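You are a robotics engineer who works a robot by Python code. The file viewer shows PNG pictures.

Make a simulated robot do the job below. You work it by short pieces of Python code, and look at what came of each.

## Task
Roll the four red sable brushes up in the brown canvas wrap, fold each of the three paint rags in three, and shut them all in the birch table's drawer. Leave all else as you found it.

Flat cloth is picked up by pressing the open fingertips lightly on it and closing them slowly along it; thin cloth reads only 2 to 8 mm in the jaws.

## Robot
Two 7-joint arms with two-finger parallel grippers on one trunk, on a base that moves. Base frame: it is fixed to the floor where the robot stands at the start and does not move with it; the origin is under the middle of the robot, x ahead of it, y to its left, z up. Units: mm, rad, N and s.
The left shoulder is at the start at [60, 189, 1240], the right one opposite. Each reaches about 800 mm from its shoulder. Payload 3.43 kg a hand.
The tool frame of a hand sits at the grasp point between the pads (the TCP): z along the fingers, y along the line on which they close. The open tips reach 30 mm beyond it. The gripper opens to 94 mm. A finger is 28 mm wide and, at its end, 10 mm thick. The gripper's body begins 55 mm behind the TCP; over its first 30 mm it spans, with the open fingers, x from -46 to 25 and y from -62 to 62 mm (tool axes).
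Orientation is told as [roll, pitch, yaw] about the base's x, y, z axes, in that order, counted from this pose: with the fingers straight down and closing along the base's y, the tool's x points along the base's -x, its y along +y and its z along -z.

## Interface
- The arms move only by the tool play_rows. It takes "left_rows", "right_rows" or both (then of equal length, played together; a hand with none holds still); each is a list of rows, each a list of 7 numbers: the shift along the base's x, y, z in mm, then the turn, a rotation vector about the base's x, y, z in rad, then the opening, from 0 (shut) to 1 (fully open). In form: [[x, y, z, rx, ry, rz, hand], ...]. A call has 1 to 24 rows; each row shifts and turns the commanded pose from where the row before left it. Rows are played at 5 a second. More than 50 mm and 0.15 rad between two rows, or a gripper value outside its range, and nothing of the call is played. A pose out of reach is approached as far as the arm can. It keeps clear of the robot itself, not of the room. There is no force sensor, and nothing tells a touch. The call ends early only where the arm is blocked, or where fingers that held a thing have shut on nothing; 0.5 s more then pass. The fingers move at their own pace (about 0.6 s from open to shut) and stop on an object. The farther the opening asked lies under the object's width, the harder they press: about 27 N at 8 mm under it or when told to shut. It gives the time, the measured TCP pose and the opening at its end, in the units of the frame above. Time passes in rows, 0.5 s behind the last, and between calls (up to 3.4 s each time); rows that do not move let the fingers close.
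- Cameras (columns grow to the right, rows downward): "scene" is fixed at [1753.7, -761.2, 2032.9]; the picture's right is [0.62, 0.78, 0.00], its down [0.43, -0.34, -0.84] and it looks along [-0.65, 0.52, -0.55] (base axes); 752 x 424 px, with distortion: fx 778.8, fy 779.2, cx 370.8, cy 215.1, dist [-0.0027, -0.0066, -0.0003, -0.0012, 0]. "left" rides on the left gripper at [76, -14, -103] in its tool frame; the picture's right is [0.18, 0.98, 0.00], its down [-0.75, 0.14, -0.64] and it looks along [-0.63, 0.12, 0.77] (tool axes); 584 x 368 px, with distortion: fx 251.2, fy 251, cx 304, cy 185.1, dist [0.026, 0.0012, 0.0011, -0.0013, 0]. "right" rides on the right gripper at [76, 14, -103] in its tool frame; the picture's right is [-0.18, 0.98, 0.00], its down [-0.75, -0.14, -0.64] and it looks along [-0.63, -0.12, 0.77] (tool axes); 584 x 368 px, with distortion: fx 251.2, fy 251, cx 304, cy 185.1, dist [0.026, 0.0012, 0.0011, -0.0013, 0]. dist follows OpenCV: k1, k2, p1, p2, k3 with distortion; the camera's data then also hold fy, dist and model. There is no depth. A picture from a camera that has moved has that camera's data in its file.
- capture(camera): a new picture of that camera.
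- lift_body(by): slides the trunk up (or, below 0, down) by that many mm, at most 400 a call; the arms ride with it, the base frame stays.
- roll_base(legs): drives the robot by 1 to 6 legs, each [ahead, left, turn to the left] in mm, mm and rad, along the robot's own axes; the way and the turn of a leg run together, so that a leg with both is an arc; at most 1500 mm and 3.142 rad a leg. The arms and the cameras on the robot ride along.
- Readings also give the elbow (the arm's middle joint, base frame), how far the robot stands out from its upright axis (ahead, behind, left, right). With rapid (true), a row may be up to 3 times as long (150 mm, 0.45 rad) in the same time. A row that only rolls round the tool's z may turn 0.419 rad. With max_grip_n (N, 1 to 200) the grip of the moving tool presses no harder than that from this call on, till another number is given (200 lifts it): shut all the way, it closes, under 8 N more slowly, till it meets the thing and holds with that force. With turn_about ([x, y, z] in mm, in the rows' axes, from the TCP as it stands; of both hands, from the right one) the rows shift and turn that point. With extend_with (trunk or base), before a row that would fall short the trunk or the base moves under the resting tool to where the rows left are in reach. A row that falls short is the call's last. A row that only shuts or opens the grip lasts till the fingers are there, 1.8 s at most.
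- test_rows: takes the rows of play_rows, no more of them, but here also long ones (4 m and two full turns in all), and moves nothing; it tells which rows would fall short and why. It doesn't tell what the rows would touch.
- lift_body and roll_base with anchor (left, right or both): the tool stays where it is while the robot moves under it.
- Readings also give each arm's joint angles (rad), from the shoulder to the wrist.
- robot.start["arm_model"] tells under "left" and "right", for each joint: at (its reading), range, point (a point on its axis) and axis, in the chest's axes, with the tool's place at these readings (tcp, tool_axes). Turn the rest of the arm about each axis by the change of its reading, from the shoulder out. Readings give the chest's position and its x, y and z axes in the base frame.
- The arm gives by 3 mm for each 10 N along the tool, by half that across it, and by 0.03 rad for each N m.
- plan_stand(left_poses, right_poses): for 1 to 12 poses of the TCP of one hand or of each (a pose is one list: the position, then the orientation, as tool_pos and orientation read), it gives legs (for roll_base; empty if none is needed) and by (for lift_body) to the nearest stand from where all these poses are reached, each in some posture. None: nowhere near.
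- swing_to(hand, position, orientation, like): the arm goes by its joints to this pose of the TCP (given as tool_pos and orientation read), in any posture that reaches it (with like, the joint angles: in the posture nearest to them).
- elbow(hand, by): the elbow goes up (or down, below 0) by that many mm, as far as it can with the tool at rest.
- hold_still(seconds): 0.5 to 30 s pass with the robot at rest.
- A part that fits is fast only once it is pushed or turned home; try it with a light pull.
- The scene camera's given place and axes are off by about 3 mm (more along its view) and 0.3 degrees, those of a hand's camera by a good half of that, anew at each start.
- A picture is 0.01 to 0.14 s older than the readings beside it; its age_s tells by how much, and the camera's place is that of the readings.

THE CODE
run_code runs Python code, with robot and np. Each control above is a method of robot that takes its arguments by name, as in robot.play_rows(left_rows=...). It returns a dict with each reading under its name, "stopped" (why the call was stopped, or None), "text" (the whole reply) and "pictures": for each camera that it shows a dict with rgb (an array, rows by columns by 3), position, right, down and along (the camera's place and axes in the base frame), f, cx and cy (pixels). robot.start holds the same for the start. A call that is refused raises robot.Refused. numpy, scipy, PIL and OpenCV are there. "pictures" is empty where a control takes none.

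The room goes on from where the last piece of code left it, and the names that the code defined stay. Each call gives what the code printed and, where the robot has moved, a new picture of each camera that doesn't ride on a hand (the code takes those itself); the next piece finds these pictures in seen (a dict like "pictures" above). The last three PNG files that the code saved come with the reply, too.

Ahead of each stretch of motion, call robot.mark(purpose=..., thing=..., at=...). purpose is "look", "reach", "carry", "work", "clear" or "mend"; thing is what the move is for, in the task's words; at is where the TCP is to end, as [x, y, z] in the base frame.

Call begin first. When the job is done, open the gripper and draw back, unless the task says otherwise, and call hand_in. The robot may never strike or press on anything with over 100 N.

Request:
begin()

```text
The code runs in /workdir/runs/start0.
time: 0.0
left_tool_pos: [306.7, 444.4, 981.0]
left_orientation: [0.004, -0.004, -0.004]
left_finger_gap: 94.1
left_joint angles: [0.801, 0.562, 0.415, 1.85, -0.002, 0.305, -0.805]
left_elbow: [223.9, 358.0, 1434.0]
right_tool_pos: [342.5, 53.7, 962.2]
right_orientation: [0.0, 0.003, 0.002]
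right_finger_gap: 94.1
right_joint angles: [-0.707, 0.651, 0.41, 1.756, 0.009, 0.325, 0.696]
right_elbow: [251.1, -25.0, 1413.8]
trunk travel left (down, up): [-812.0, 178.0]
robot x, y, heading: [1.7, 1.3, 0.001]
stands out: [400.0, 230.0, 500.0, 280.0]
chest position: [1.6, 1.9, 1239.4]
chest axes: [[1.0, 0.0, -0.0013], [0.0, 1.0, -0.0016], [0.0013, 0.0016, 1.0]]
at 0 s; pictures: scene
```

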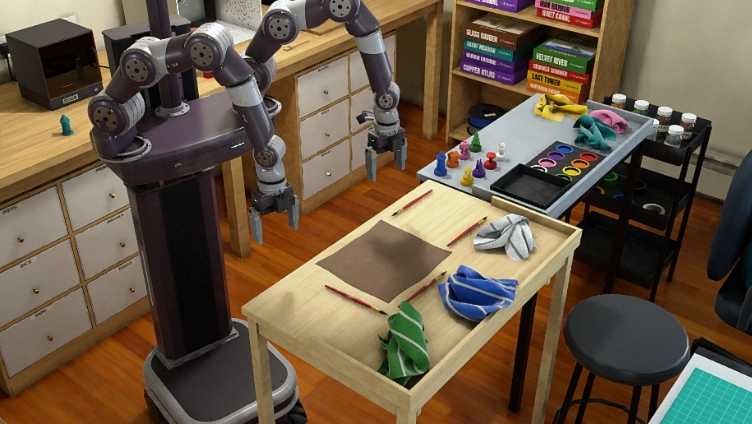

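```python
import numpy as np, cv2
from PIL import Image
print(robot.start.keys())
print(robot.start['arm_model'])
def save(p,name,scale=2):
    im=Image.fromarray(p['rgb']); im=im.resize((im.width*scale,im.height*scale),Image.LANCZOS); im.save(name)
P={}
for c in ['scene','left','right']:
    r=robot.capture(camera=c)
    p=r['pictures'][c]; P[c]=p
    print({k:v for k,v in p.items() if k!='rgb'})
    save(p,c+'0.png')
```

```text
dict_keys(['stopped', 'text', 'time', 'left_tool_pos', 'left_orientation', 'left_finger_gap', 'left_joint angles', 'left_elbow', 'right_tool_pos', 'right_orientation', 'right_finger_gap', 'right_joint angles', 'right_elbow', 'trunk travel left (down, up)', 'robot x, y, heading', 'stands out', 'chest position', 'chest axes', 'pictures', 'arm_model'])
{'left': {'at': [0.80163, 0.56235, 0.41574, 1.85075, -0.0014, 0.30596, -0.80442], 'range': [[-2.25147, 2.25147], [-0.31416, 2.70526], [-0.45379, 1.65806], [0.03491, 2.56563], [-2.86234, 2.86234], [-2.00713, 0.95993], [-3.00197, 3.00197]], 'point': [[58.5, 187.0, -99.2], [58.4, 186.8, 0.8], [117.1, 247.4, 135.3], [222.1, 355.8, 195.5], [263.7, 398.8, 123.9], [303.2, 439.7, -51.0], [303.6, 440.2, -121.0]], 'axis': [[-0.0013, -0.0016, 1.0], [-0.7185, 0.6955, 0.0002], [-0.7185, 0.6955, 0.0002], [-0.7185, 0.6955, 0.0002], [-0.2151, -0.2225, 0.9509], [-0.7176, 0.6964, 0.0006], [-0.0056, -0.0067, 1.0]], 'slides': [False, False, False, False, False, False, False], 'tcp': [304.4, 441.1, -256.0], 'tool_axes': [[-1.0, 0.004, -0.0056], [0.004, 1.0, 0.0067], [0.0056, 0.0067, -1.0]]}, 'right': {'at': [-0.70633, 0.65101, 0.41015, 1.75632, 0.00838, 0.32515, 0.69674], 'range': [[-2.25147, 2.25147], [-0.31416, 2.70526], [-0.45379, 1.65806], [0.03491, 2.56563], [-2.86234, 2.86234], [-2.00713, 0.95993], [-3.00197, 3.00197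]], 'point': [[58.5, -190.7, -99.8], [58.4, -190.9, 0.2], [131.4, -128.6, 126.7], [249.7, -27.8, 174.2], [295.7, 11.5, 103.3], [340.5, 49.8, -71.0], [340.4, 50.1, -141.0]], 'axis': [[0.0013, 0.0016, -1.0], [-0.649, 0.7608, 0.0004], [-0.649, 0.7608, 0.0004], [-0.649, 0.7608, 0.0004], [0.2435, 0.2082, -0.9473], [-0.6429, 0.7659, 0.0031], [-0.0013, 0.003, -1.0]], 'slides': [False, False, False, False, False, False, False], 'tcp': [340.3, 50.5, -276.0], 'tool_axes': [[-1.0, -0.0015, 0.0013], [-0.0015, 1.0, 0.003], [-0.0013, 0.003, -1.0]]}}
{'position': array([1753.7, -761.2, 2032.9]), 'right': array([0.623 , 0.7822, 0.    ]), 'down': array([ 0.4296, -0.3422, -0.8356]), 'along': array([-0.6536,  0.5206, -0.5493]), 'f': 778.8, 'cx': 370.8, 'cy': 215.1, 'fy': 779.2, 'dist': array([-0.0027, -0.0066, -0.0003, -0.0012,  0.    ]), 'model': 'radial', 'age_s': 0.083}
{'position': array([ 230.9,  429.8, 1083.3]), 'right': array([-0.1813,  0.9834,  0.0026]), 'down': array([0.7529, 0.137 , 0.6438]), 'along': array([ 0.6327,  0.1187, -0.7653]), 'f': 251.2, 'cx': 304.0, 'cy': 185.1, 'fy': 251.0, 'dist': array([ 0.026 ,  0.0012,  0.0011, -0.0013,  0.    ]), 'model': 'radial', 'age_s': 0.034}
{'position': array([ 266.6,   67.9, 1064.3]), 'right': array([ 0.1815,  0.9834, -0.0015]), 'down': array([ 0.7574, -0.1388,  0.638 ]), 'along': array([ 0.6273, -0.117 , -0.77  ]), 'f': 251.2, 'cx': 304.0, 'cy': 185.1, 'fy': 251.0, 'dist': array([ 0.026 ,  0.0012,  0.0011, -0.0013,  0.    ]), 'model': 'radial', 'age_s': 0.039}
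at 0 s; pictures: scene0.png, left0.png, right0.png
```

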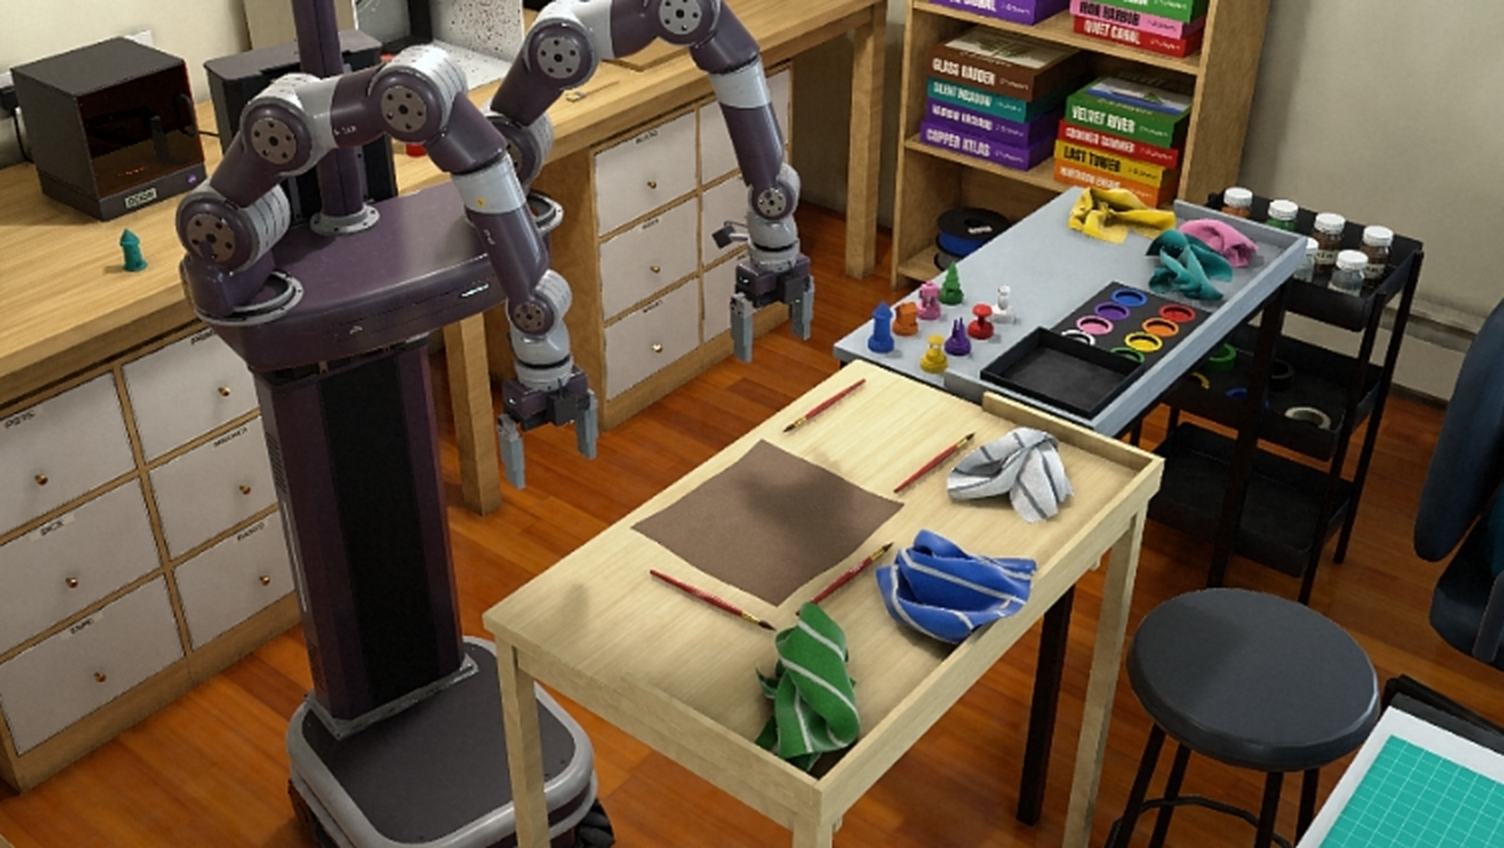

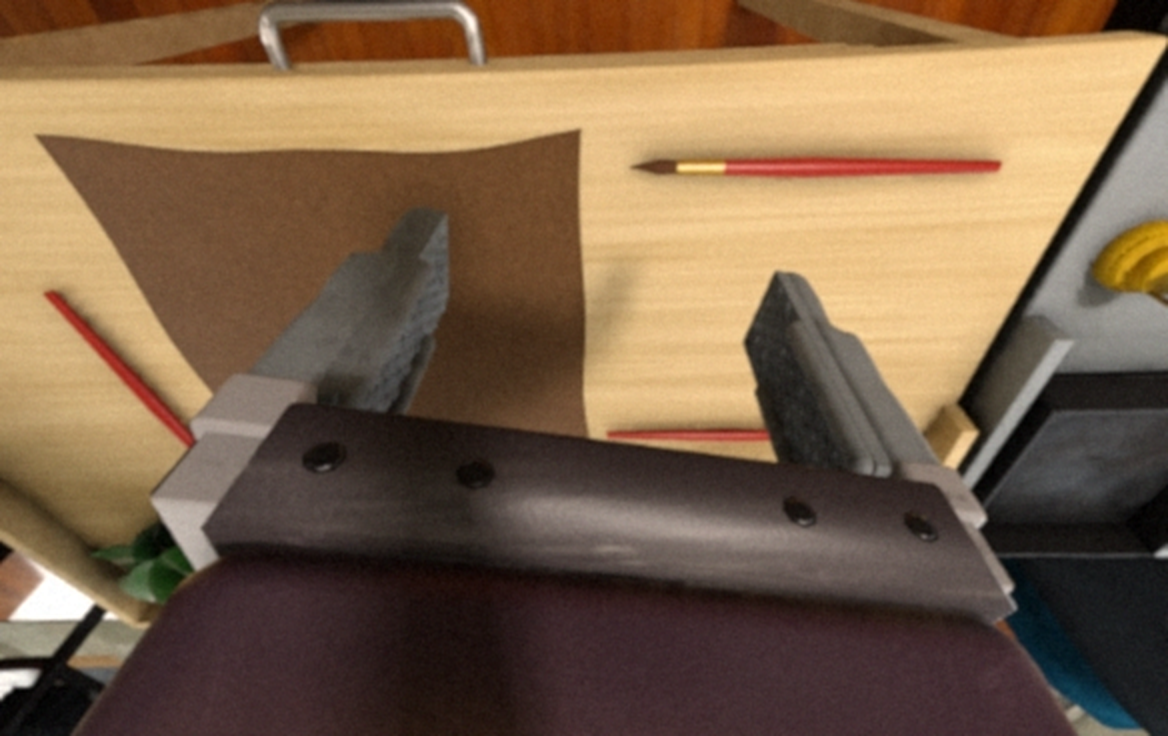

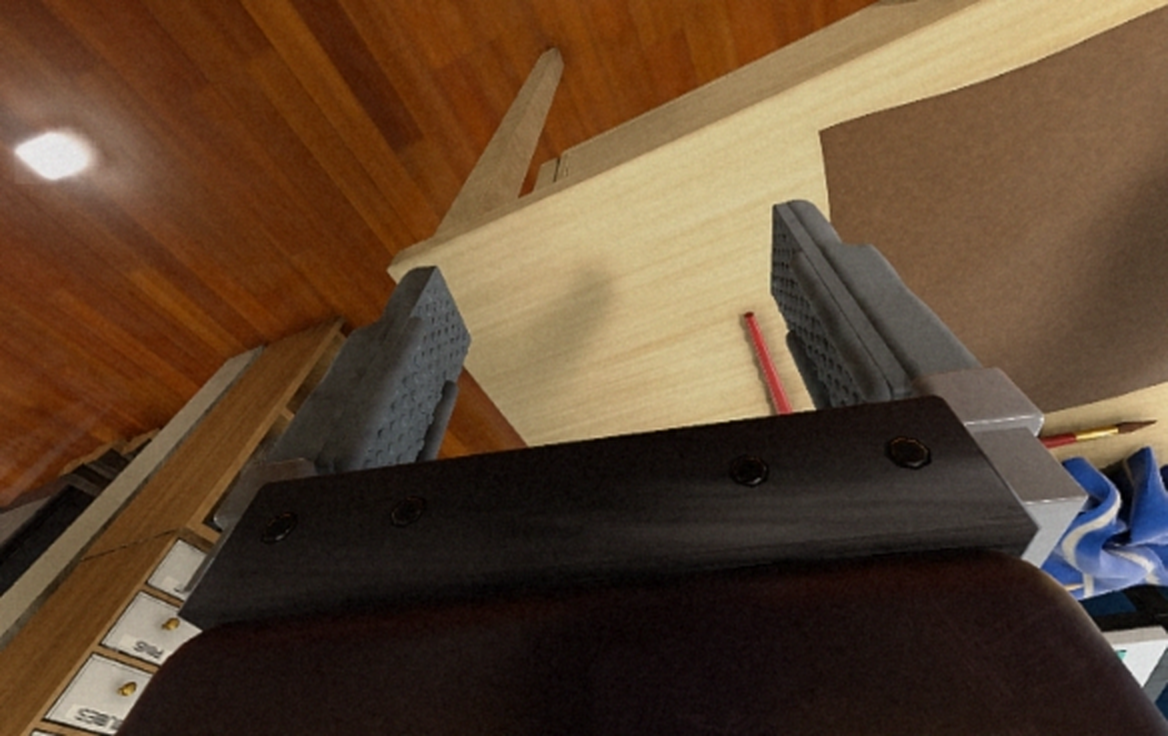

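```python
def ray(p,u,v):
    K=np.array([[p['f'],0,p['cx']],[0,p.get('fy',p['f']),p['cy']],[0,0,1.]])
    x=cv2.undistortPoints(np.array([[[u,v]]],float),K,np.array(p['dist'],float))[0,0]
    d=x[0]*p['right']+x[1]*p['down']+p['along']
    return np.array(p['position'],float),d/np.linalg.norm(d)
def onz(p,u,v,z):
    o,d=ray(p,u,v); return o+d*(z-o[2])/d[2]
def tri(*obs):
    A=np.zeros((3,3));b=np.zeros(3);R=[]
    for p,u,v in obs:
        o,d=ray(p,u,v);M=np.eye(3)-np.outer(d,d);A+=M;b+=M@o;R.append((o,M))
    x=np.linalg.solve(A,b)
    return x,[round(float(np.linalg.norm(M@(x-o))),1) for o,M in R]
def proj(p,X):
    X=np.atleast_2d(np.array(X,float))-p['position']
    c=np.stack([X@p['right'],X@p['down'],X@p['along']],1)
    K=np.array([[p['f'],0,p['cx']],[0,p.get('fy',p['f']),p['cy']],[0,0,1.]])
    uv,_=cv2.projectPoints(c,np.zeros(3),np.zeros(3),K,np.array(p['dist'],float))
    return uv[:,0]
np.set_printoptions(precision=1,suppress=True)
S,L,R=P['scene'],P['left'],P['right']
h=lambda u,v:(u/2-0.25,v/2-0.25)
print('wrap near-left',tri((S,*h(762,439)),(L,*h(581,129))))
print('wrap near-right',tri((S,*h(632,528)),(L,*h(36,134)),(R,*h(819,131))))
print('brush1 end',tri((S,*h(864,381)),(L,*h(1000,166))))
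print('brush1 tip',tri((S,*h(783,432)),(L,*h(632,167))))
print('brush2 end',tri((S,*h(651,571)),(L,*h(48,293)),(R,*h(748,314))))
print('brush3 end',tri((S,*h(896,490)),(L,*h(608,435))))
print('table near right',tri((S,*h(484,614)),(R,*h(388,268))))
print('table near left',tri((S,*h(857,360)),(L,*h(1166,38))))
def crop(p,box,name,scale=5):
    im=Image.fromarray(p['rgb']).crop(box); im=im.resize((im.width*scale,im.height*scale),Image.BICUBIC); im.save(name)
crop(S,(230,160,600,424),'c.png',4)
```

```text
wrap near-left (array([307.7, 428.8, 787.9]), [1.2, 1.2])
wrap near-right (array([360.9, 157. , 790.9]), [5.2, 6.4, 6.9])
brush1 end (array([283.2, 653.8, 793.4]), [6.3, 6.3])
brush1 tip (array([319.8, 458.9, 794.3]), [2.0, 2.0])
brush2 end (array([460.6, 119.8, 797.1]), [3.0, 6.0, 5.9])
brush3 end (array([531.5, 483.6, 799.6]), [2.7, 2.7])
table near right (array([390.6, -88.5, 786. ]), [4.1, 4.1])
table near left (array([219.3, 697. , 785. ]), [6.0, 6.0])
at 0 s; pictures: c.png
```

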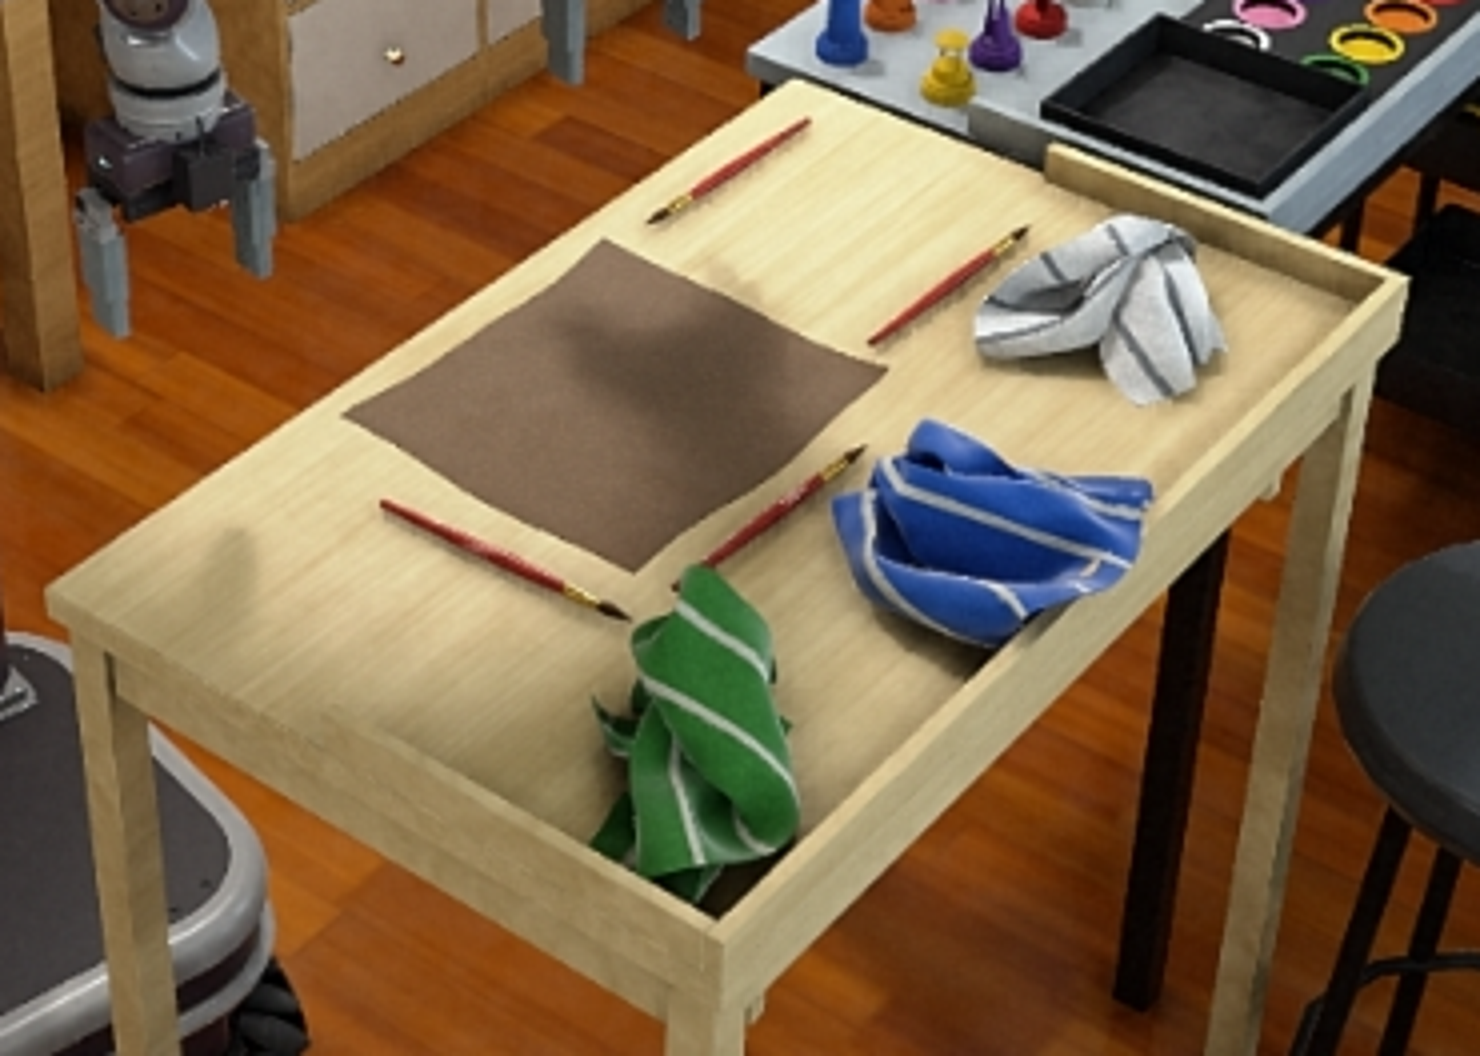

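```python
def ortho(p,z,x0,x1,y0,y1,s=1.5,grid=50,name=None,Rm=None,org=None):
    # image up = +x, left=+y
    xs=np.arange(x1,x0,-1/s); ys=np.arange(y1,y0,-1/s)
    X,Y=np.meshgrid(xs,ys,indexing='ij')
    pts=np.stack([X.ravel(),Y.ravel(),np.full(X.size,float(z))],1)
    if Rm is not None: pts=pts@Rm.T+org
    D=pts-p['position']; c=np.stack([D@p['right'],D@p['down'],D@p['along']],1)
    zz=np.maximum(c[:,2],1e-3); x=c[:,0]/zz; y=c[:,1]/zz; r2=x*x+y*y
    k1,k2,p1,p2,k3=p['dist']; f=1+k1*r2+k2*r2**2
    xd=x*f+2*p1*x*y+p2*(r2+2*x*x); yd=y*f+p1*(r2+2*y*y)+2*p2*x*y
    u=(xd*p['f']+p['cx']); v=(yd*p.get('fy',p['f'])+p['cy'])
    u[c[:,2]<5]=-100
    im=cv2.remap(p['rgb'],u.reshape(X.shape).astype(np.float32),v.reshape(X.shape).astype(np.float32),cv2.INTER_CUBIC)
    im=np.ascontiguousarray(im)
    if grid:
        ov=im.copy()
        for gx in range(int(np.ceil(x0/grid)*grid),int(x1)+1,grid):
            r=int(round((x1-gx)*s)); cv2.line(ov,(0,r),(im.shape[1],r),(0,255,255),1)
        for gy in range(int(np.ceil(y0/grid)*grid),int(y1)+1,grid):
            c_=int(round((y1-gy)*s)); cv2.line(ov,(c_,0),(c_,im.shape[0]),(0,255,255),1)
        im=cv2.addWeighted(im,0.75,ov,0.25,0)
        for gx in range(int(np.ceil(x0/grid)*grid),int(x1)+1,grid):
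            r=int(round((x1-gx)*s)); cv2.putText(im,str(gx),(2,r-2),0,0.45,(255,255,255),1)
        for gy in range(int(np.ceil(y0/grid)*grid),int(y1)+1,grid):
            c_=int(round((y1-gy)*s)); cv2.putText(im,str(gy),(c_+2,12),0,0.45,(255,255,255),1)
    if name: Image.fromarray(im).save(name)
    return im
ortho(S,788,150,1000,-150,900,1.3,name='o.png')
crop(S,(410,80,680,230),'c.png',5)
```

```text
at 0 s; pictures: o.png, c.png
```

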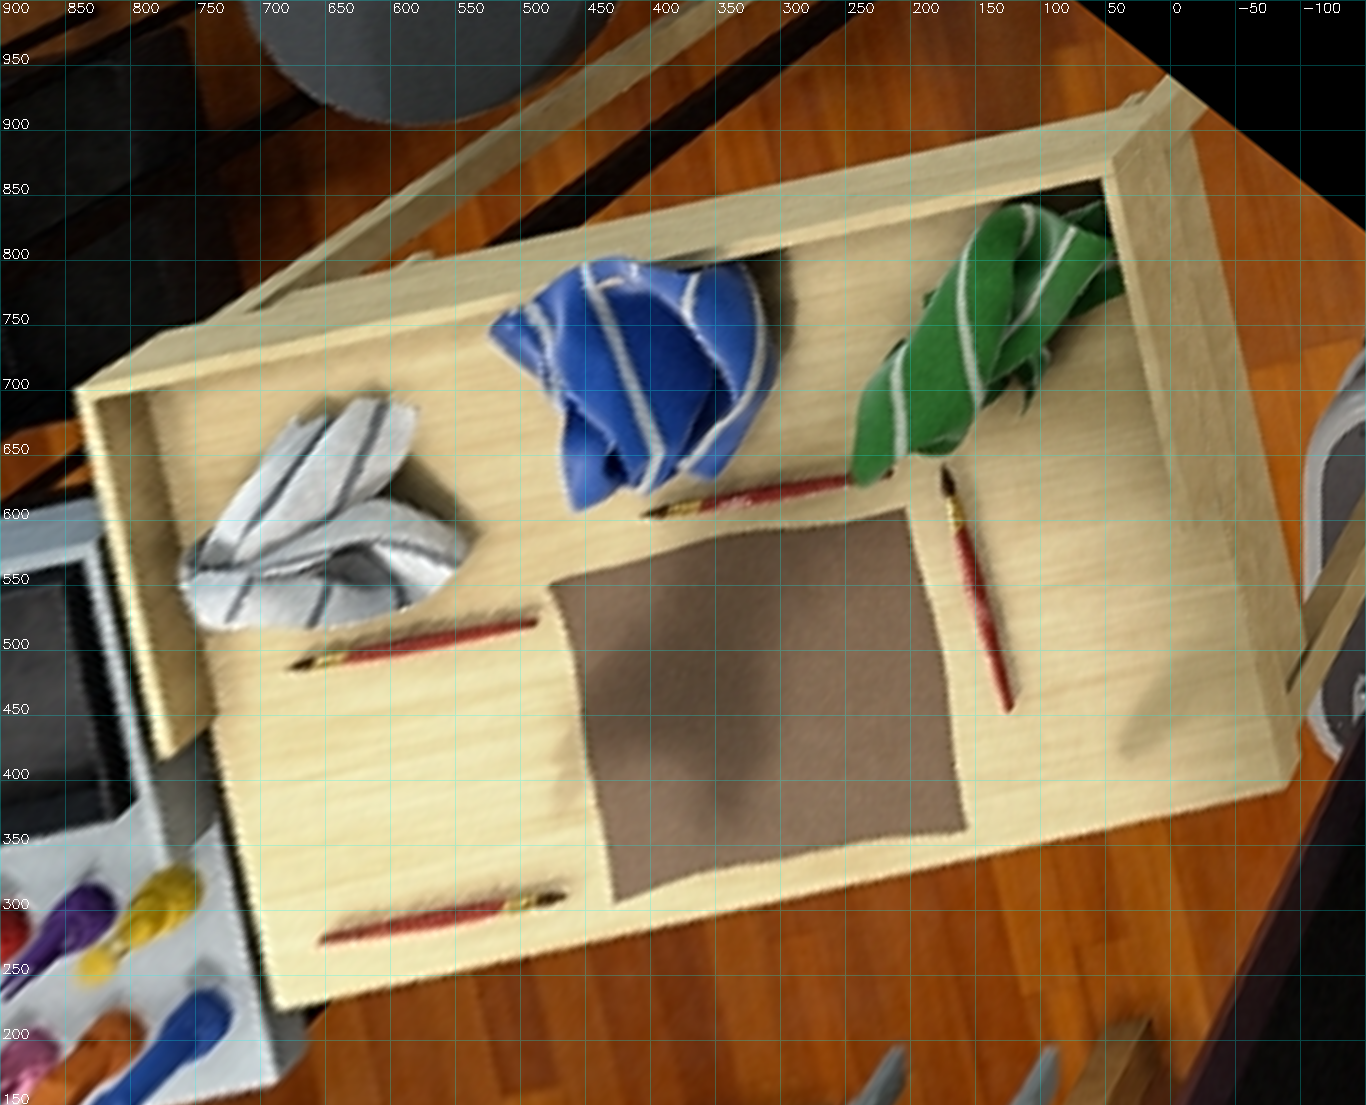

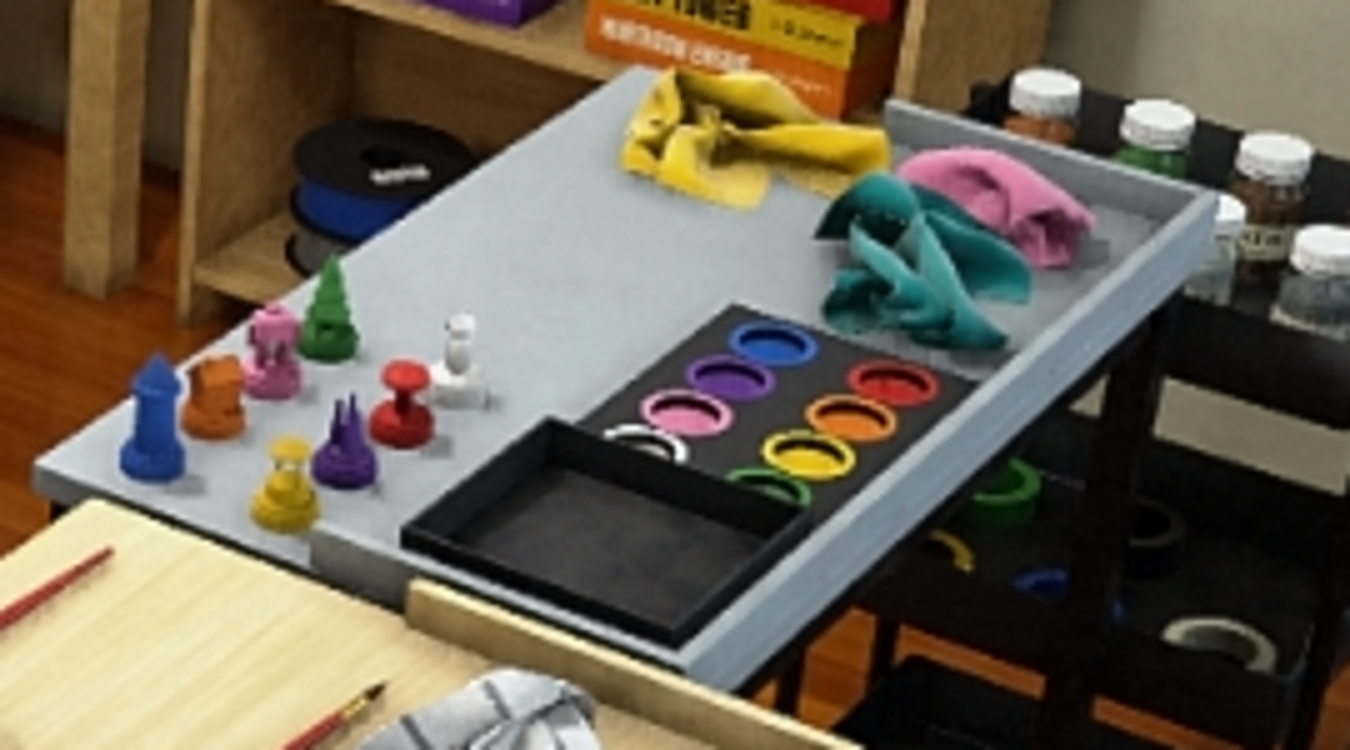

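```python
a=np.array([onz(S,*h(484,614),788),onz(S,*h(857,360),788)]); print(a)
b=np.array([onz(R,*h(388,268),788),onz(R,*h(975,0),788),onz(L,*h(0,82),788),onz(L,*h(600,68),788),onz(L,*h(1166,38),788)]); print(b)
print('handle L cam at z 740', onz(L,*h(265,12),740),onz(L,*h(465,10),740), onz(L,*h(283,68),740),onz(L,*h(478,64),740))
print('right leg foot',onz(R,*h(552,50),0))
print('bench foot',onz(S,*h(20,792),0),onz(S,*h(290,655),0),onz(S,*h(485,515),0),onz(S,*h(620,428),0))
for z in (200,250,300): print(z,'column foot',onz(S,*h(345,735),z),onz(S,*h(470,665),z),onz(S,*h(305,700),z),'base corner',onz(S,*h(590,790),z))
crop(S,(60,0,330,424),'c.png',3)
```

```text
[[396.  -86.8 788. ]
 [227.1 684.4 788. ]]
[[387.7 -91.  788. ]
 [313.7 221.5 788. ]
 [343.3 142.7 788. ]
 [278.4 435.1 788. ]
 [220.2 702.2 788. ]]
handle L cam at z 740 [295.2 251.6 740. ] [273.  358.3 740. ] [321.3 254.6 740. ] [297.4 365.5 740. ]
right leg foot [382.4 -57.3   0. ]
bench foot [-551.4 -545.7    0. ] [-591.7  -19.     0. ] [-753.3  514.4    0. ] [-855.5  945.3    0. ]
200 column foot [-120.3 -106.5  200. ] [-141.3  142.   200. ] [-238.7 -121.5  200. ] base corner [233.7 141.3 200. ]
250 column foot [ -69.2 -124.4  250. ] [-89.6 117.4 250. ] [-184.4 -138.9  250. ] base corner [275.1 116.7 250. ]
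300 column foot [ -18.1 -142.2  300. ] [-37.9  92.7 300. ] [-130.  -156.4  300. ] base corner [316.6  92.1 300. ]
at 0 s; pictures: c.png
```

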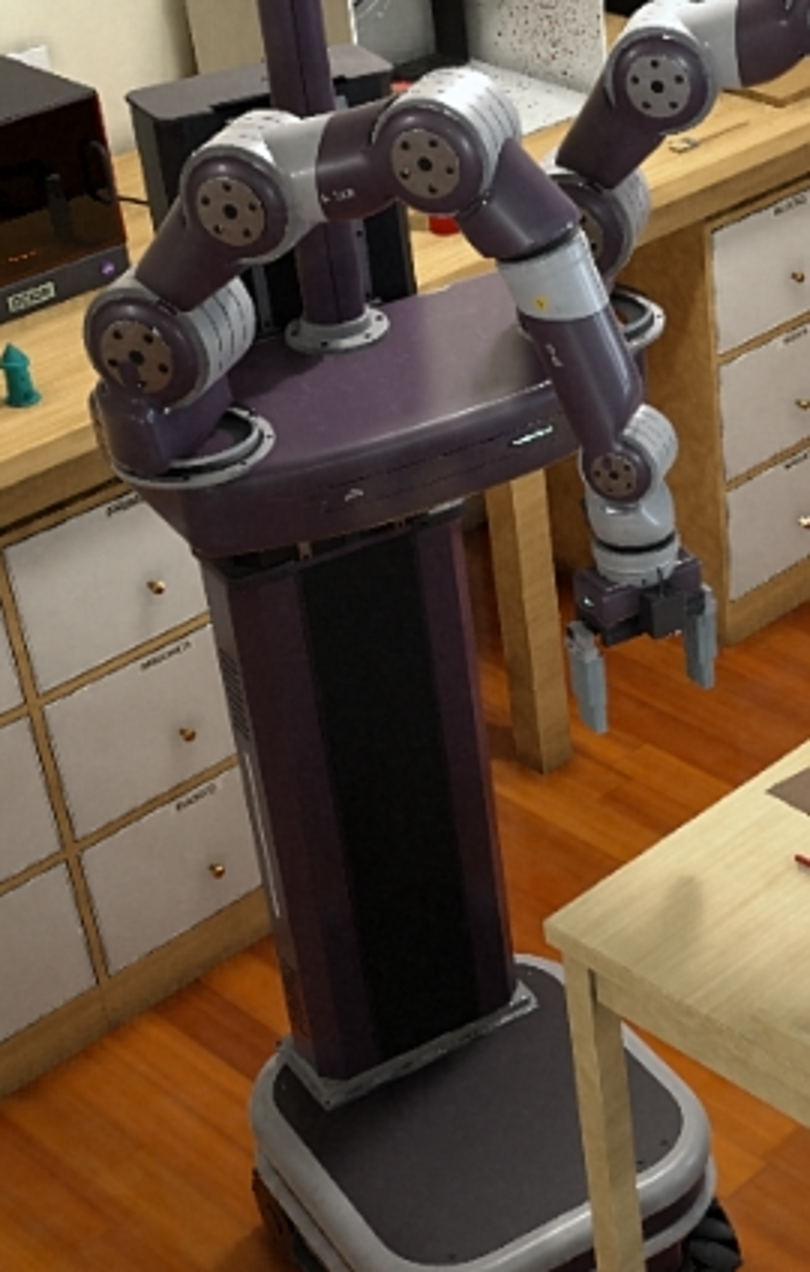

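```python
from scipy.spatial.transform import Rotation as Rot, Slerp
from scipy.optimize import least_squares
TH=0.216; ORG=np.array([306.,306.,0.]); ZT=788.
RT=Rot.from_euler('z',TH).as_matrix()
def T2B(p): return RT@np.array(p,float)+ORG
def B2T(p): return (np.array(p,float)-ORG)@RT
R0=np.diag([-1.,1,-1])
def rpy2R(o): return Rot.from_euler('xyz',o).as_matrix()@R0
def R2rpy(Rm): return Rot.from_matrix(Rm@R0.T).as_euler('xyz')
AM=robot.start['arm_model']
def fk(side,q,pts=False):
    m=AM[side]; Rm=np.eye(3); t=np.zeros(3); J=[]
    for i in range(7):
        a=np.array(m['axis'][i]); a=a/np.linalg.norm(a); p=np.array(m['point'][i])
        J.append(Rm@p+t)
        Ri=Rot.from_rotvec(a*(q[i]-m['at'][i])).as_matrix()
        t=Rm@(p-Ri@p)+t; Rm=Rm@Ri
    pos=Rm@np.array(m['tcp'])+t; Rt=Rm@np.array(m['tool_axes']).T
    return (pos,Rt,np.array(J)) if pts else (pos,Rt)
def ik(side,pos,Rt,q0=None):
    m=AM[side]; lo,hi=np.array(m['range']).T
    q0=np.array(m['at'] if q0 is None else q0)
    def f(q):
        p,Rq=fk(side,q)
        return np.r_[p-pos,200*Rot.from_matrix(Rq@Rt.T).as_rotvec(),0.3*(q-q0)]
    s=least_squares(f,np.clip(q0,lo+.03,hi-.03),bounds=(lo+.02,hi-.02),max_nfev=60)
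    return s.x,np.linalg.norm(s.fun[:6])
def HR(yaw=0,pitch=0,roll=0):
    # hand orientation in the table frame: yaw about z first, then pitch about v (neg = fingers point away from robot), then roll about u
    return Rot.from_euler('x',roll,degrees=True).as_matrix()@Rot.from_euler('y',pitch,degrees=True).as_matrix()@Rot.from_euler('z',yaw,degrees=True).as_matrix()@R0
print(HR(0,-45)[:,2])
for nm,a,b in [('b1',(864,381),(783,432)),('b2',(651,571),(775,630)),('b3',(896,490),(975,433)),('b4',(795,615),(894,542))]:
    A,B=B2T(onz(S,*h(*a),792)),B2T(onz(S,*h(*b),792)); print(nm,A,B,np.linalg.norm(A-B))
for c in [(762,439),(632,528),(777,606),(904,504)]: print(B2T(onz(S,*h(*c),789)))
print('robot',B2T([0,0,0]))
for zc in (1240,1140,1080):
  for pit in (0,-20,-40):
    out=[]
    for x in (450,500,550,600,650,700,750):
        Rt=HR(90,pit); tip=np.array([x,100,790-zc]); q,e=ik('left',tip-30*Rt[:,2],Rt); out.append(round(e))
    print(zc,pit,out)
```

```text
[ 0.7  0.  -0.7]
b1 [ 52.5 336.7 792. ] [ 43.3 147.2 792. ] 189.7168160819603
b2 [ 110.3 -213.5  792. ] [ 303.8 -204.1  792. ] 193.76761287269716
b3 [252.3 130.7 792. ] [260.8 320.4 792. ] 189.8555447752283
b4 [ 305.6 -166.5  792. ] [316.6  32.2 792. ] 198.92184024384238
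[ 28.3 117.2 789. ]
[  27.1 -158.5  789. ]
[ 275.6 -164.   789. ]
[277.  114.1 789. ]
robot [-364.5 -233.3    0. ]
1240 0 [0, 0, 0, 0, 31, 65, 101]
1240 -20 [0, 0, 0, 0, 8, 15, 57]
1240 -40 [0, 0, 0, 0, 0, 0, 16]
1140 0 [0, 0, 0, 0, 20, 48, 81]
1140 -20 [0, 0, 0, 0, 0, 0, 28]
1140 -40 [0, 0, 0, 0, 0, 0, 0]
1080 0 [0, 0, 0, 0, 22, 48, 77]
1080 -20 [0, 0, 0, 0, 0, 0, 20]
1080 -40 [0, 0, 0, 0, 0, 0, 0]
at 0 s; pictures: none, as the robot has not moved
```

```python
CMD={}; LAST={'r':robot.start}; GAP={'left':94.,'right':94.}
def meas(side,r=None):
    r=r or LAST['r']; Rt=RT.T@rpy2R(r[side+'_orientation']); p=B2T(r[side+'_tool_pos'])+30*Rt[:,2]
    return p,Rt
def sync(sides=('left','right')):
    for s in sides: CMD[s]=meas(s)
def report(r):
    LAST['r']=r
    for s in ('left','right'):
        p,Rt=meas(s); 
        e=p-CMD[s][0]; a=np.degrees(np.linalg.norm(Rot.from_matrix(Rt@CMD[s][1].T).as_rotvec()))
        print(s,'tip',p,'err',e,'%.1fdeg'%a,'gap',r[s+'_finger_gap'],'q',[round(x,2) for x in r[s+'_joint angles']])
    print('t',r['time'],'stopped',r['stopped'],'chest z',r['chest position'][2])
def drive(u,v,head=0.,**kw):
    x,y,th=LAST['r']['robot x, y, heading']; tgt=T2B([u,v,0]); d=Rot.from_euler('z',-th).as_matrix()[:2,:2]@(tgt[:2]-[x,y]); w=TH+head-th
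    V=np.eye(2) if abs(w)<1e-4 else np.array([[np.sin(w)/w,-(1-np.cos(w))/w],[(1-np.cos(w))/w,np.sin(w)/w]])
    l=np.linalg.solve(V,d)
    r=robot.roll_base(legs=[[float(l[0]),float(l[1]),float(w)]],**kw); LAST['r']=r; sync(); report(r)
    x,y,th=r['robot x, y, heading']; print('robot T',B2T([x,y,0]),round(th-TH,3)); return r
sync()
robot.mark(purpose='reach',thing='red sable brushes',at=T2B([45,240,830]).tolist())
r=drive(-280,-15)
def cap(c):
    r=robot.capture(camera=c); return r['pictures'][c]
def orthoT(p,z=ZT,u0=-50,u1=520,v0=-430,v1=430,s=1.6,name='o.png',grid=50): return ortho(p,z,u0,u1,v0,v1,s,grid,name,RT,ORG)
def up(p,name,scale=2):
    im=Image.fromarray(p['rgb']); im=im.resize((im.width*scale,im.height*scale),Image.LANCZOS); im.save(name)
L1,R1=cap('left'),cap('right'); up(L1,'l.png'); up(R1,'r.png')
```

```text
left tip [ 25.9 431.2 951.5] err [0. 0. 0.] 0.0deg gap 94.1 q [0.8, 0.56, 0.41, 1.85, -0.0, 0.31, -0.8]
right tip [ 60.8  40.4 932.2] err [0. 0. 0.] 0.0deg gap 94.1 q [-0.7, 0.65, 0.41, 1.76, 0.01, 0.33, 0.7]
t 2.4 stopped None chest z 1239.6
robot T [-281.5   -9.6    0. ] -0.001
at 2 s; pictures: scene, l.png, r.png
```

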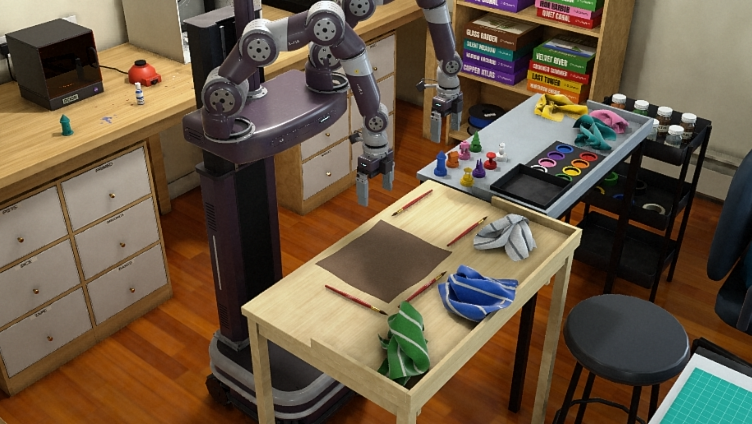

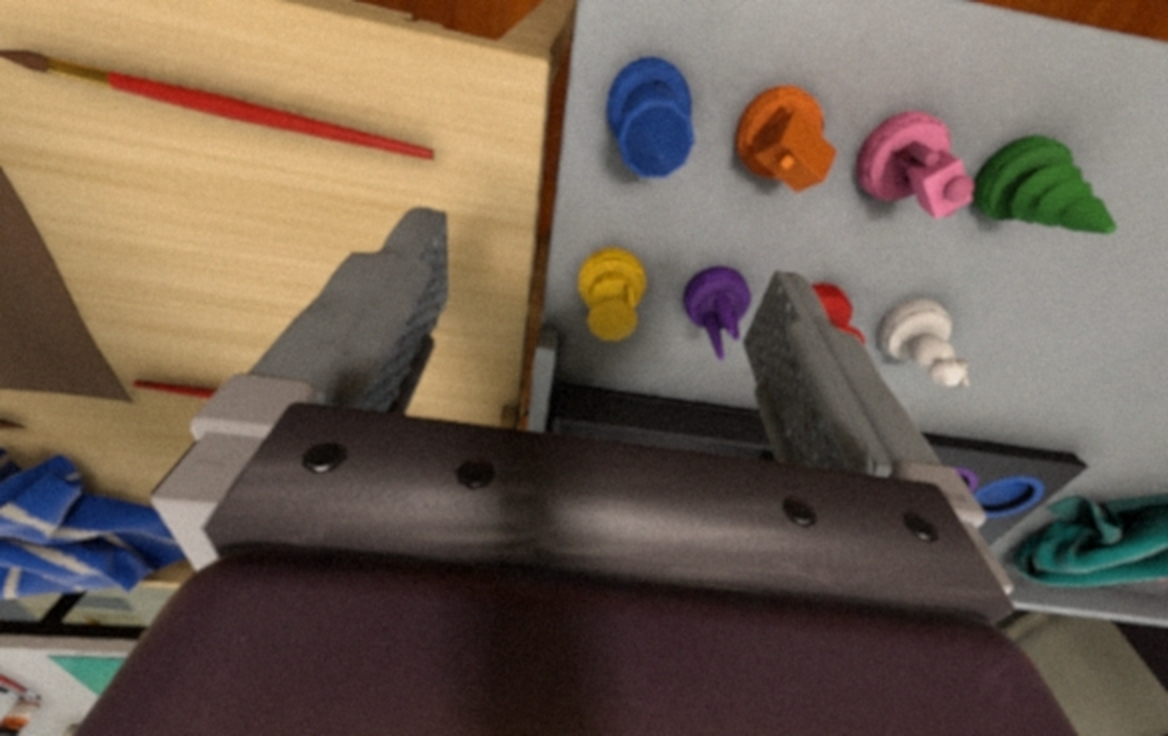

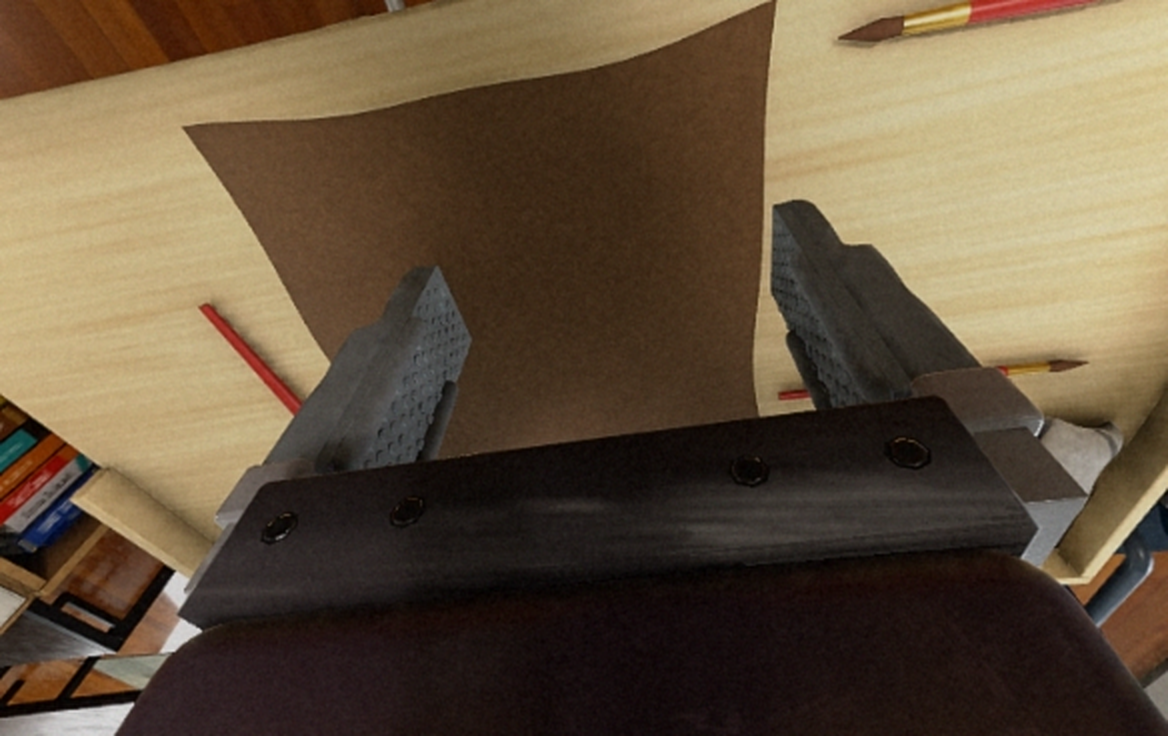

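```python
def tt(*o):
    x,e=tri(*o); return B2T(x),e
print('b1 end LL',tt((L,*h(1000,166)),(L1,*h(433,154))))
print('b1 ferrule LL',tt((L,*h(725,169)),(L1,*h(110,80))))
print('b1 ferrule L R',tt((L,*h(725,169)),(L1,*h(110,80)),(R1,*h(970,12))))
print('corner LL',tt((L,*h(1166,38)),(L1,*h(549,60))))
print('b3 end LL',tt((L,*h(608,435)),(L1,*h(135,384))), tt((L1,*h(135,384)),(R1,*h(779,396))))
print('wrap nr RR',tt((R,*h(819,131)),(R1,*h(183,127))))
print('b2 end RR',tt((R,*h(748,314)),(R1,*h(204,306))))
print('wrap nl LR',tt((L,*h(581,129)),(R1,*h(775,0))))
print('wrap nr LR',tt((L,*h(36,134)),(R1,*h(183,127))))
a=orthoT(L1,790,-50,350,-250,420,1.5,None); b=orthoT(R1,790,-50,350,-250,420,1.5,None); c=orthoT(S,790,-50,350,-250,420,1.5,None)
Image.fromarray(np.vstack([a,b,c])).save('o.png')
```

```text
b1 end LL (array([ 49.9, 341.9, 806.7]), [1.2, 1.2])
b1 ferrule LL (array([ 44.4, 196.7, 808.3]), [1.5, 1.5])
b1 ferrule L R (array([ 40. , 197. , 809.4]), [5.4, 2.7, 7.7])
corner LL (array([ -1.7, 396.8, 797.3]), [1.3, 1.3])
b3 end LL (array([252.3, 127.2, 806.2]), [1.1, 1.1]) (array([246.3, 129.1, 804.4]), [4.3, 4.3])
wrap nr RR (array([  12.5, -156.6,  801.1]), [0.8, 0.8])
b2 end RR (array([ 101.3, -211.8,  804.8]), [1.1, 1.1])
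wrap nl LR (array([ 17. , 119.6, 814.3]), [5.4, 5.4])
wrap nr LR (array([  14.2, -138. ,  821. ]), [4.0, 4.0])
at 2 s; pictures: o.png
```

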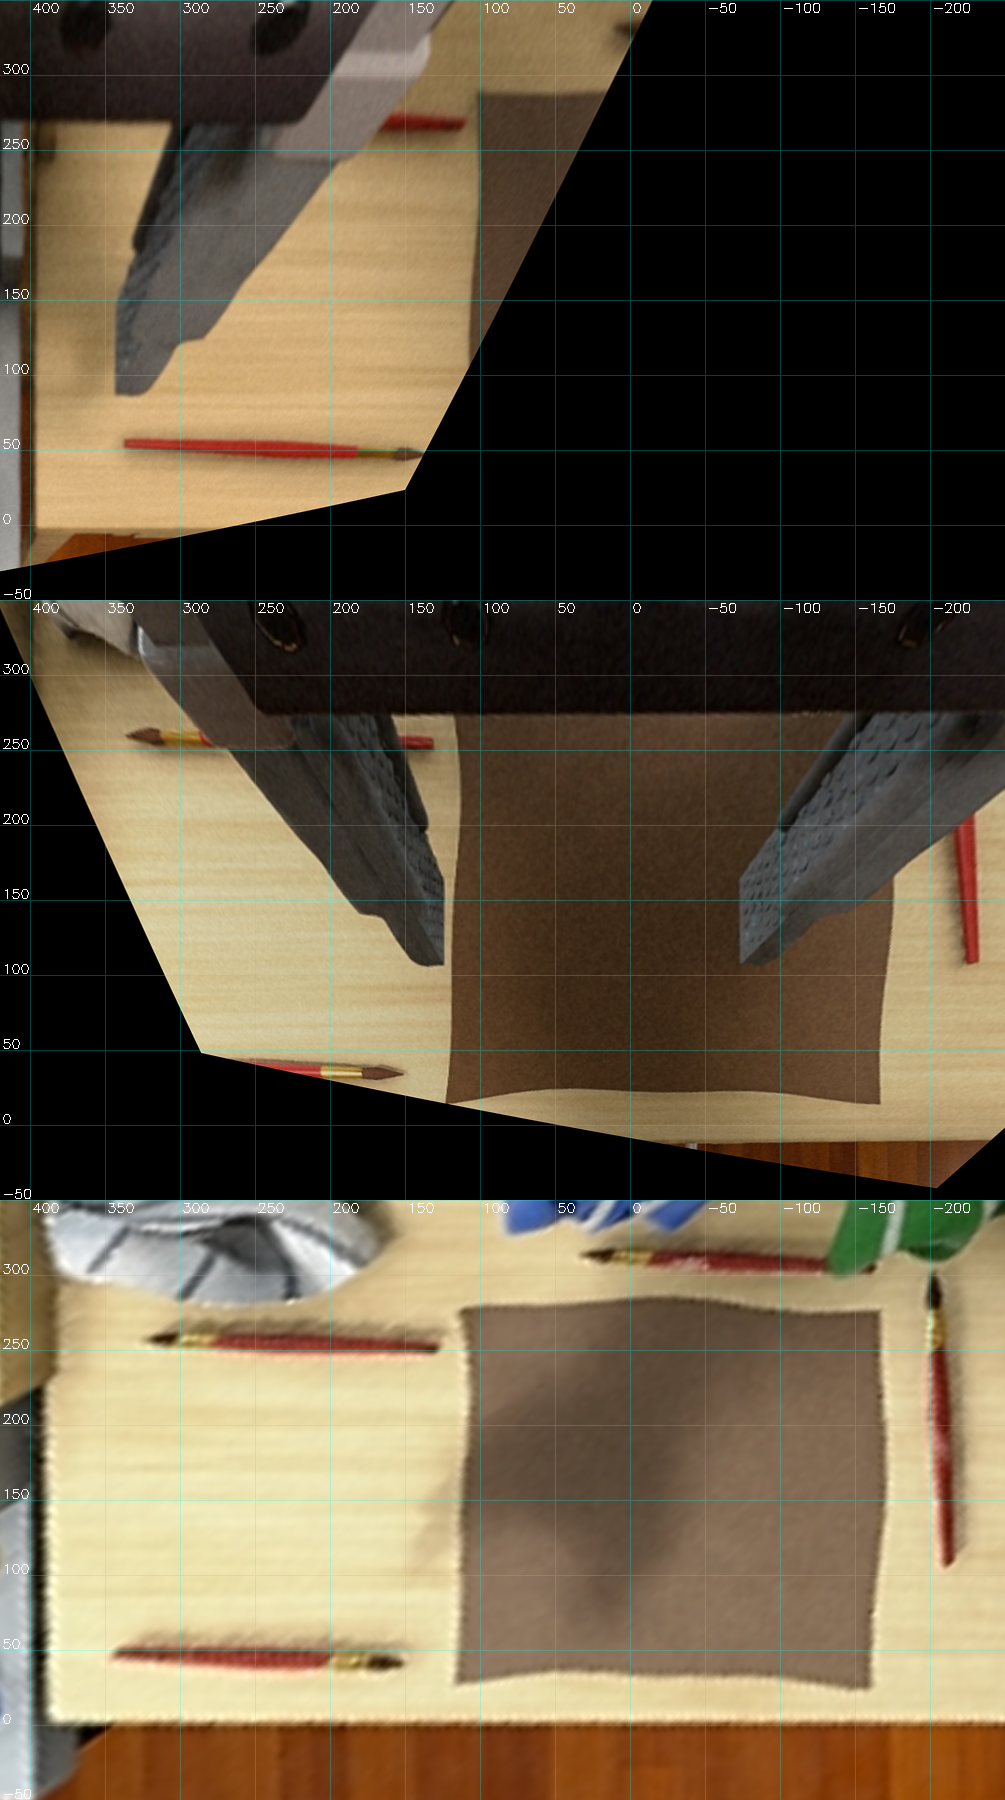

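```python
ZT=800.
def seg(p0,R0_,g0,p1,R1_=None,g1=None,speed=40,rot=0.14,n=None,ctrl=None,ease=True):
    """list of (tip,R,gap) from p0 (excl.) to p1; ctrl = Bezier control points"""
    p0=np.array(p0,float);p1=np.array(p1,float); R1_=R0_ if R1_ is None else R1_; g1=g0 if g1 is None else g1
    C=[p0]+[np.array(c,float) for c in (ctrl or [])]+[p1]
    def bez(t):
        Q=list(C)
        while len(Q)>1: Q=[(1-t)*a+t*b for a,b in zip(Q[:-1],Q[1:])]
        return Q[0]
    ts=np.linspace(0,1,101); pts=np.array([bez(t) for t in ts]); s=np.r_[0,np.cumsum(np.linalg.norm(np.diff(pts,axis=0),axis=1))]
    rv=Rot.from_matrix(R1_@R0_.T).as_rotvec(); ang=np.linalg.norm(rv)
    k=1.25 if ease else 1.
    if n is None: n=max(1,int(np.ceil(k*s[-1]/speed)),int(np.ceil(ang/rot)))
    out=[]
    for i in range(1,n+1):
        f=i/n; fe=f-0.25*np.sin(2*np.pi*f)/(2*np.pi) if ease else f
        t=np.interp(fe*s[-1],s,ts) if s[-1]>1e-6 else f
        out.append((bez(t),Rot.from_rotvec(rv*f).as_matrix()@R0_,g0+(g1-g0)*f))
    return out
class Path:
    def __init__(s,side): s.side=side; s.start=(CMD[side][0].copy(),CMD[side][1].copy(),GAP[side]); s.k=[]
    @property
    def cur(s): return s.k[-1] if s.k else s.start
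    def to(s,p=None,R=None,g=None,**kw):
        c=s.cur; s.k+=seg(*c,c[0] if p is None else p,R,g,**kw); return s
    def by(s,d,R=None,g=None,**kw): return s.to(s.cur[0]+np.array(d,float),R,g,**kw)
    def arc(s,p,R=None,g=None,up=60,up2=None,**kw):
        c=s.cur[0]; p=np.array(p,float); up2=up if up2 is None else up2
        return s.to(p,R,g,ctrl=[c+[0,0,up],p+[0,0,up2]],**kw)
    def wait(s,n): s.k+=[s.cur]*n; return s
    def grip(s,g,n=1): return s.to(None,None,g,n=n)
    def rows(s):
        out=[];p,Rm,_=s.start
        for q,Rq,g in s.k:
            d=RT@((q-30*Rq[:,2])-(p-30*Rm[:,2])); rv=RT@Rot.from_matrix(Rq@Rm.T).as_rotvec()
            out.append([*map(float,d),*map(float,rv),float(np.clip(g/94.,0,1))]); p,Rm=q,Rq
        return out
def pad(paths):
    n=max(len(p.k) for p in paths)
    for p in paths: p.wait(n-len(p.k))
    return n
def test(*paths):
    n=pad(paths); 
    step=int(np.ceil(n/24))
    kw={}
    for p in paths:
        q=Path(p.side); q.start=p.start; q.k=p.k[(n-1)%step::step]; kw[p.side+'_rows']=q.rows()
    print(robot.test_rows(**kw)['text'][:700])
def run(*paths,quiet=False,**kw):
    n=pad(paths); RW={p.side:p.rows() for p in paths}
    for s_,rw in RW.items():
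        a=np.array(rw); m=np.linalg.norm(a[:,:3],axis=1).max(); mr=np.linalg.norm(a[:,3:6],axis=1).max()
        assert kw.get('rapid') or (m<=49.9 and mr<=0.1499),(s_,m,mr)
    nc=int(np.ceil(n/24)); sz=int(np.ceil(n/nc))
    for i in range(0,n,sz):
        r=robot.play_rows(**{s_+'_rows':rw[i:i+sz] for s_,rw in RW.items()},**kw); LAST['r']=r
        j=min(n,i+sz)-1
        for p in paths: CMD[p.side]=(p.k[j][0].copy(),p.k[j][1].copy()); GAP[p.side]=p.k[j][2]
        if r['stopped']:
            print('STOPPED',r['stopped']); report(r); print(r['text'][:600]); sync([p.side for p in paths]); return r
    if not quiet: report(r)
    return r
YL,YR=HR(-90),HR(90)
pl=Path('left').to([47,240,850],HR(-92),30,ctrl=[[35,260,950]])
pr=Path('right').to([205,-208,850],HR(3),30,ctrl=[[190,-190,935]])
test(pl,pr)
robot.mark(purpose='reach',thing='red sable brushes',at=T2B([47,240,880]).tolist())
r=run(pl,pr)
print(r['pictures'].keys())
L2,R2=cap('left'),cap('right'); up(L2,'l.png'); up(R2,'r.png')
```

```text
every row is in reach
left tip [ 45.8 239.2 850.9] err [-1.2 -0.8  0.9] 0.2deg gap 30.0 q [0.23, 0.68, 0.71, 1.85, 0.0, -0.09, -1.83]
right tip [ 204.3 -208.4  851.2] err [-0.7 -0.4  1.2] 0.3deg gap 30.0 q [0.02, 0.98, 0.37, 1.42, 0.01, 0.36, -0.08]
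t 5.9 stopped None chest z 1239.6
dict_keys([])
at 6 s; pictures: scene, l.png, r.png
```

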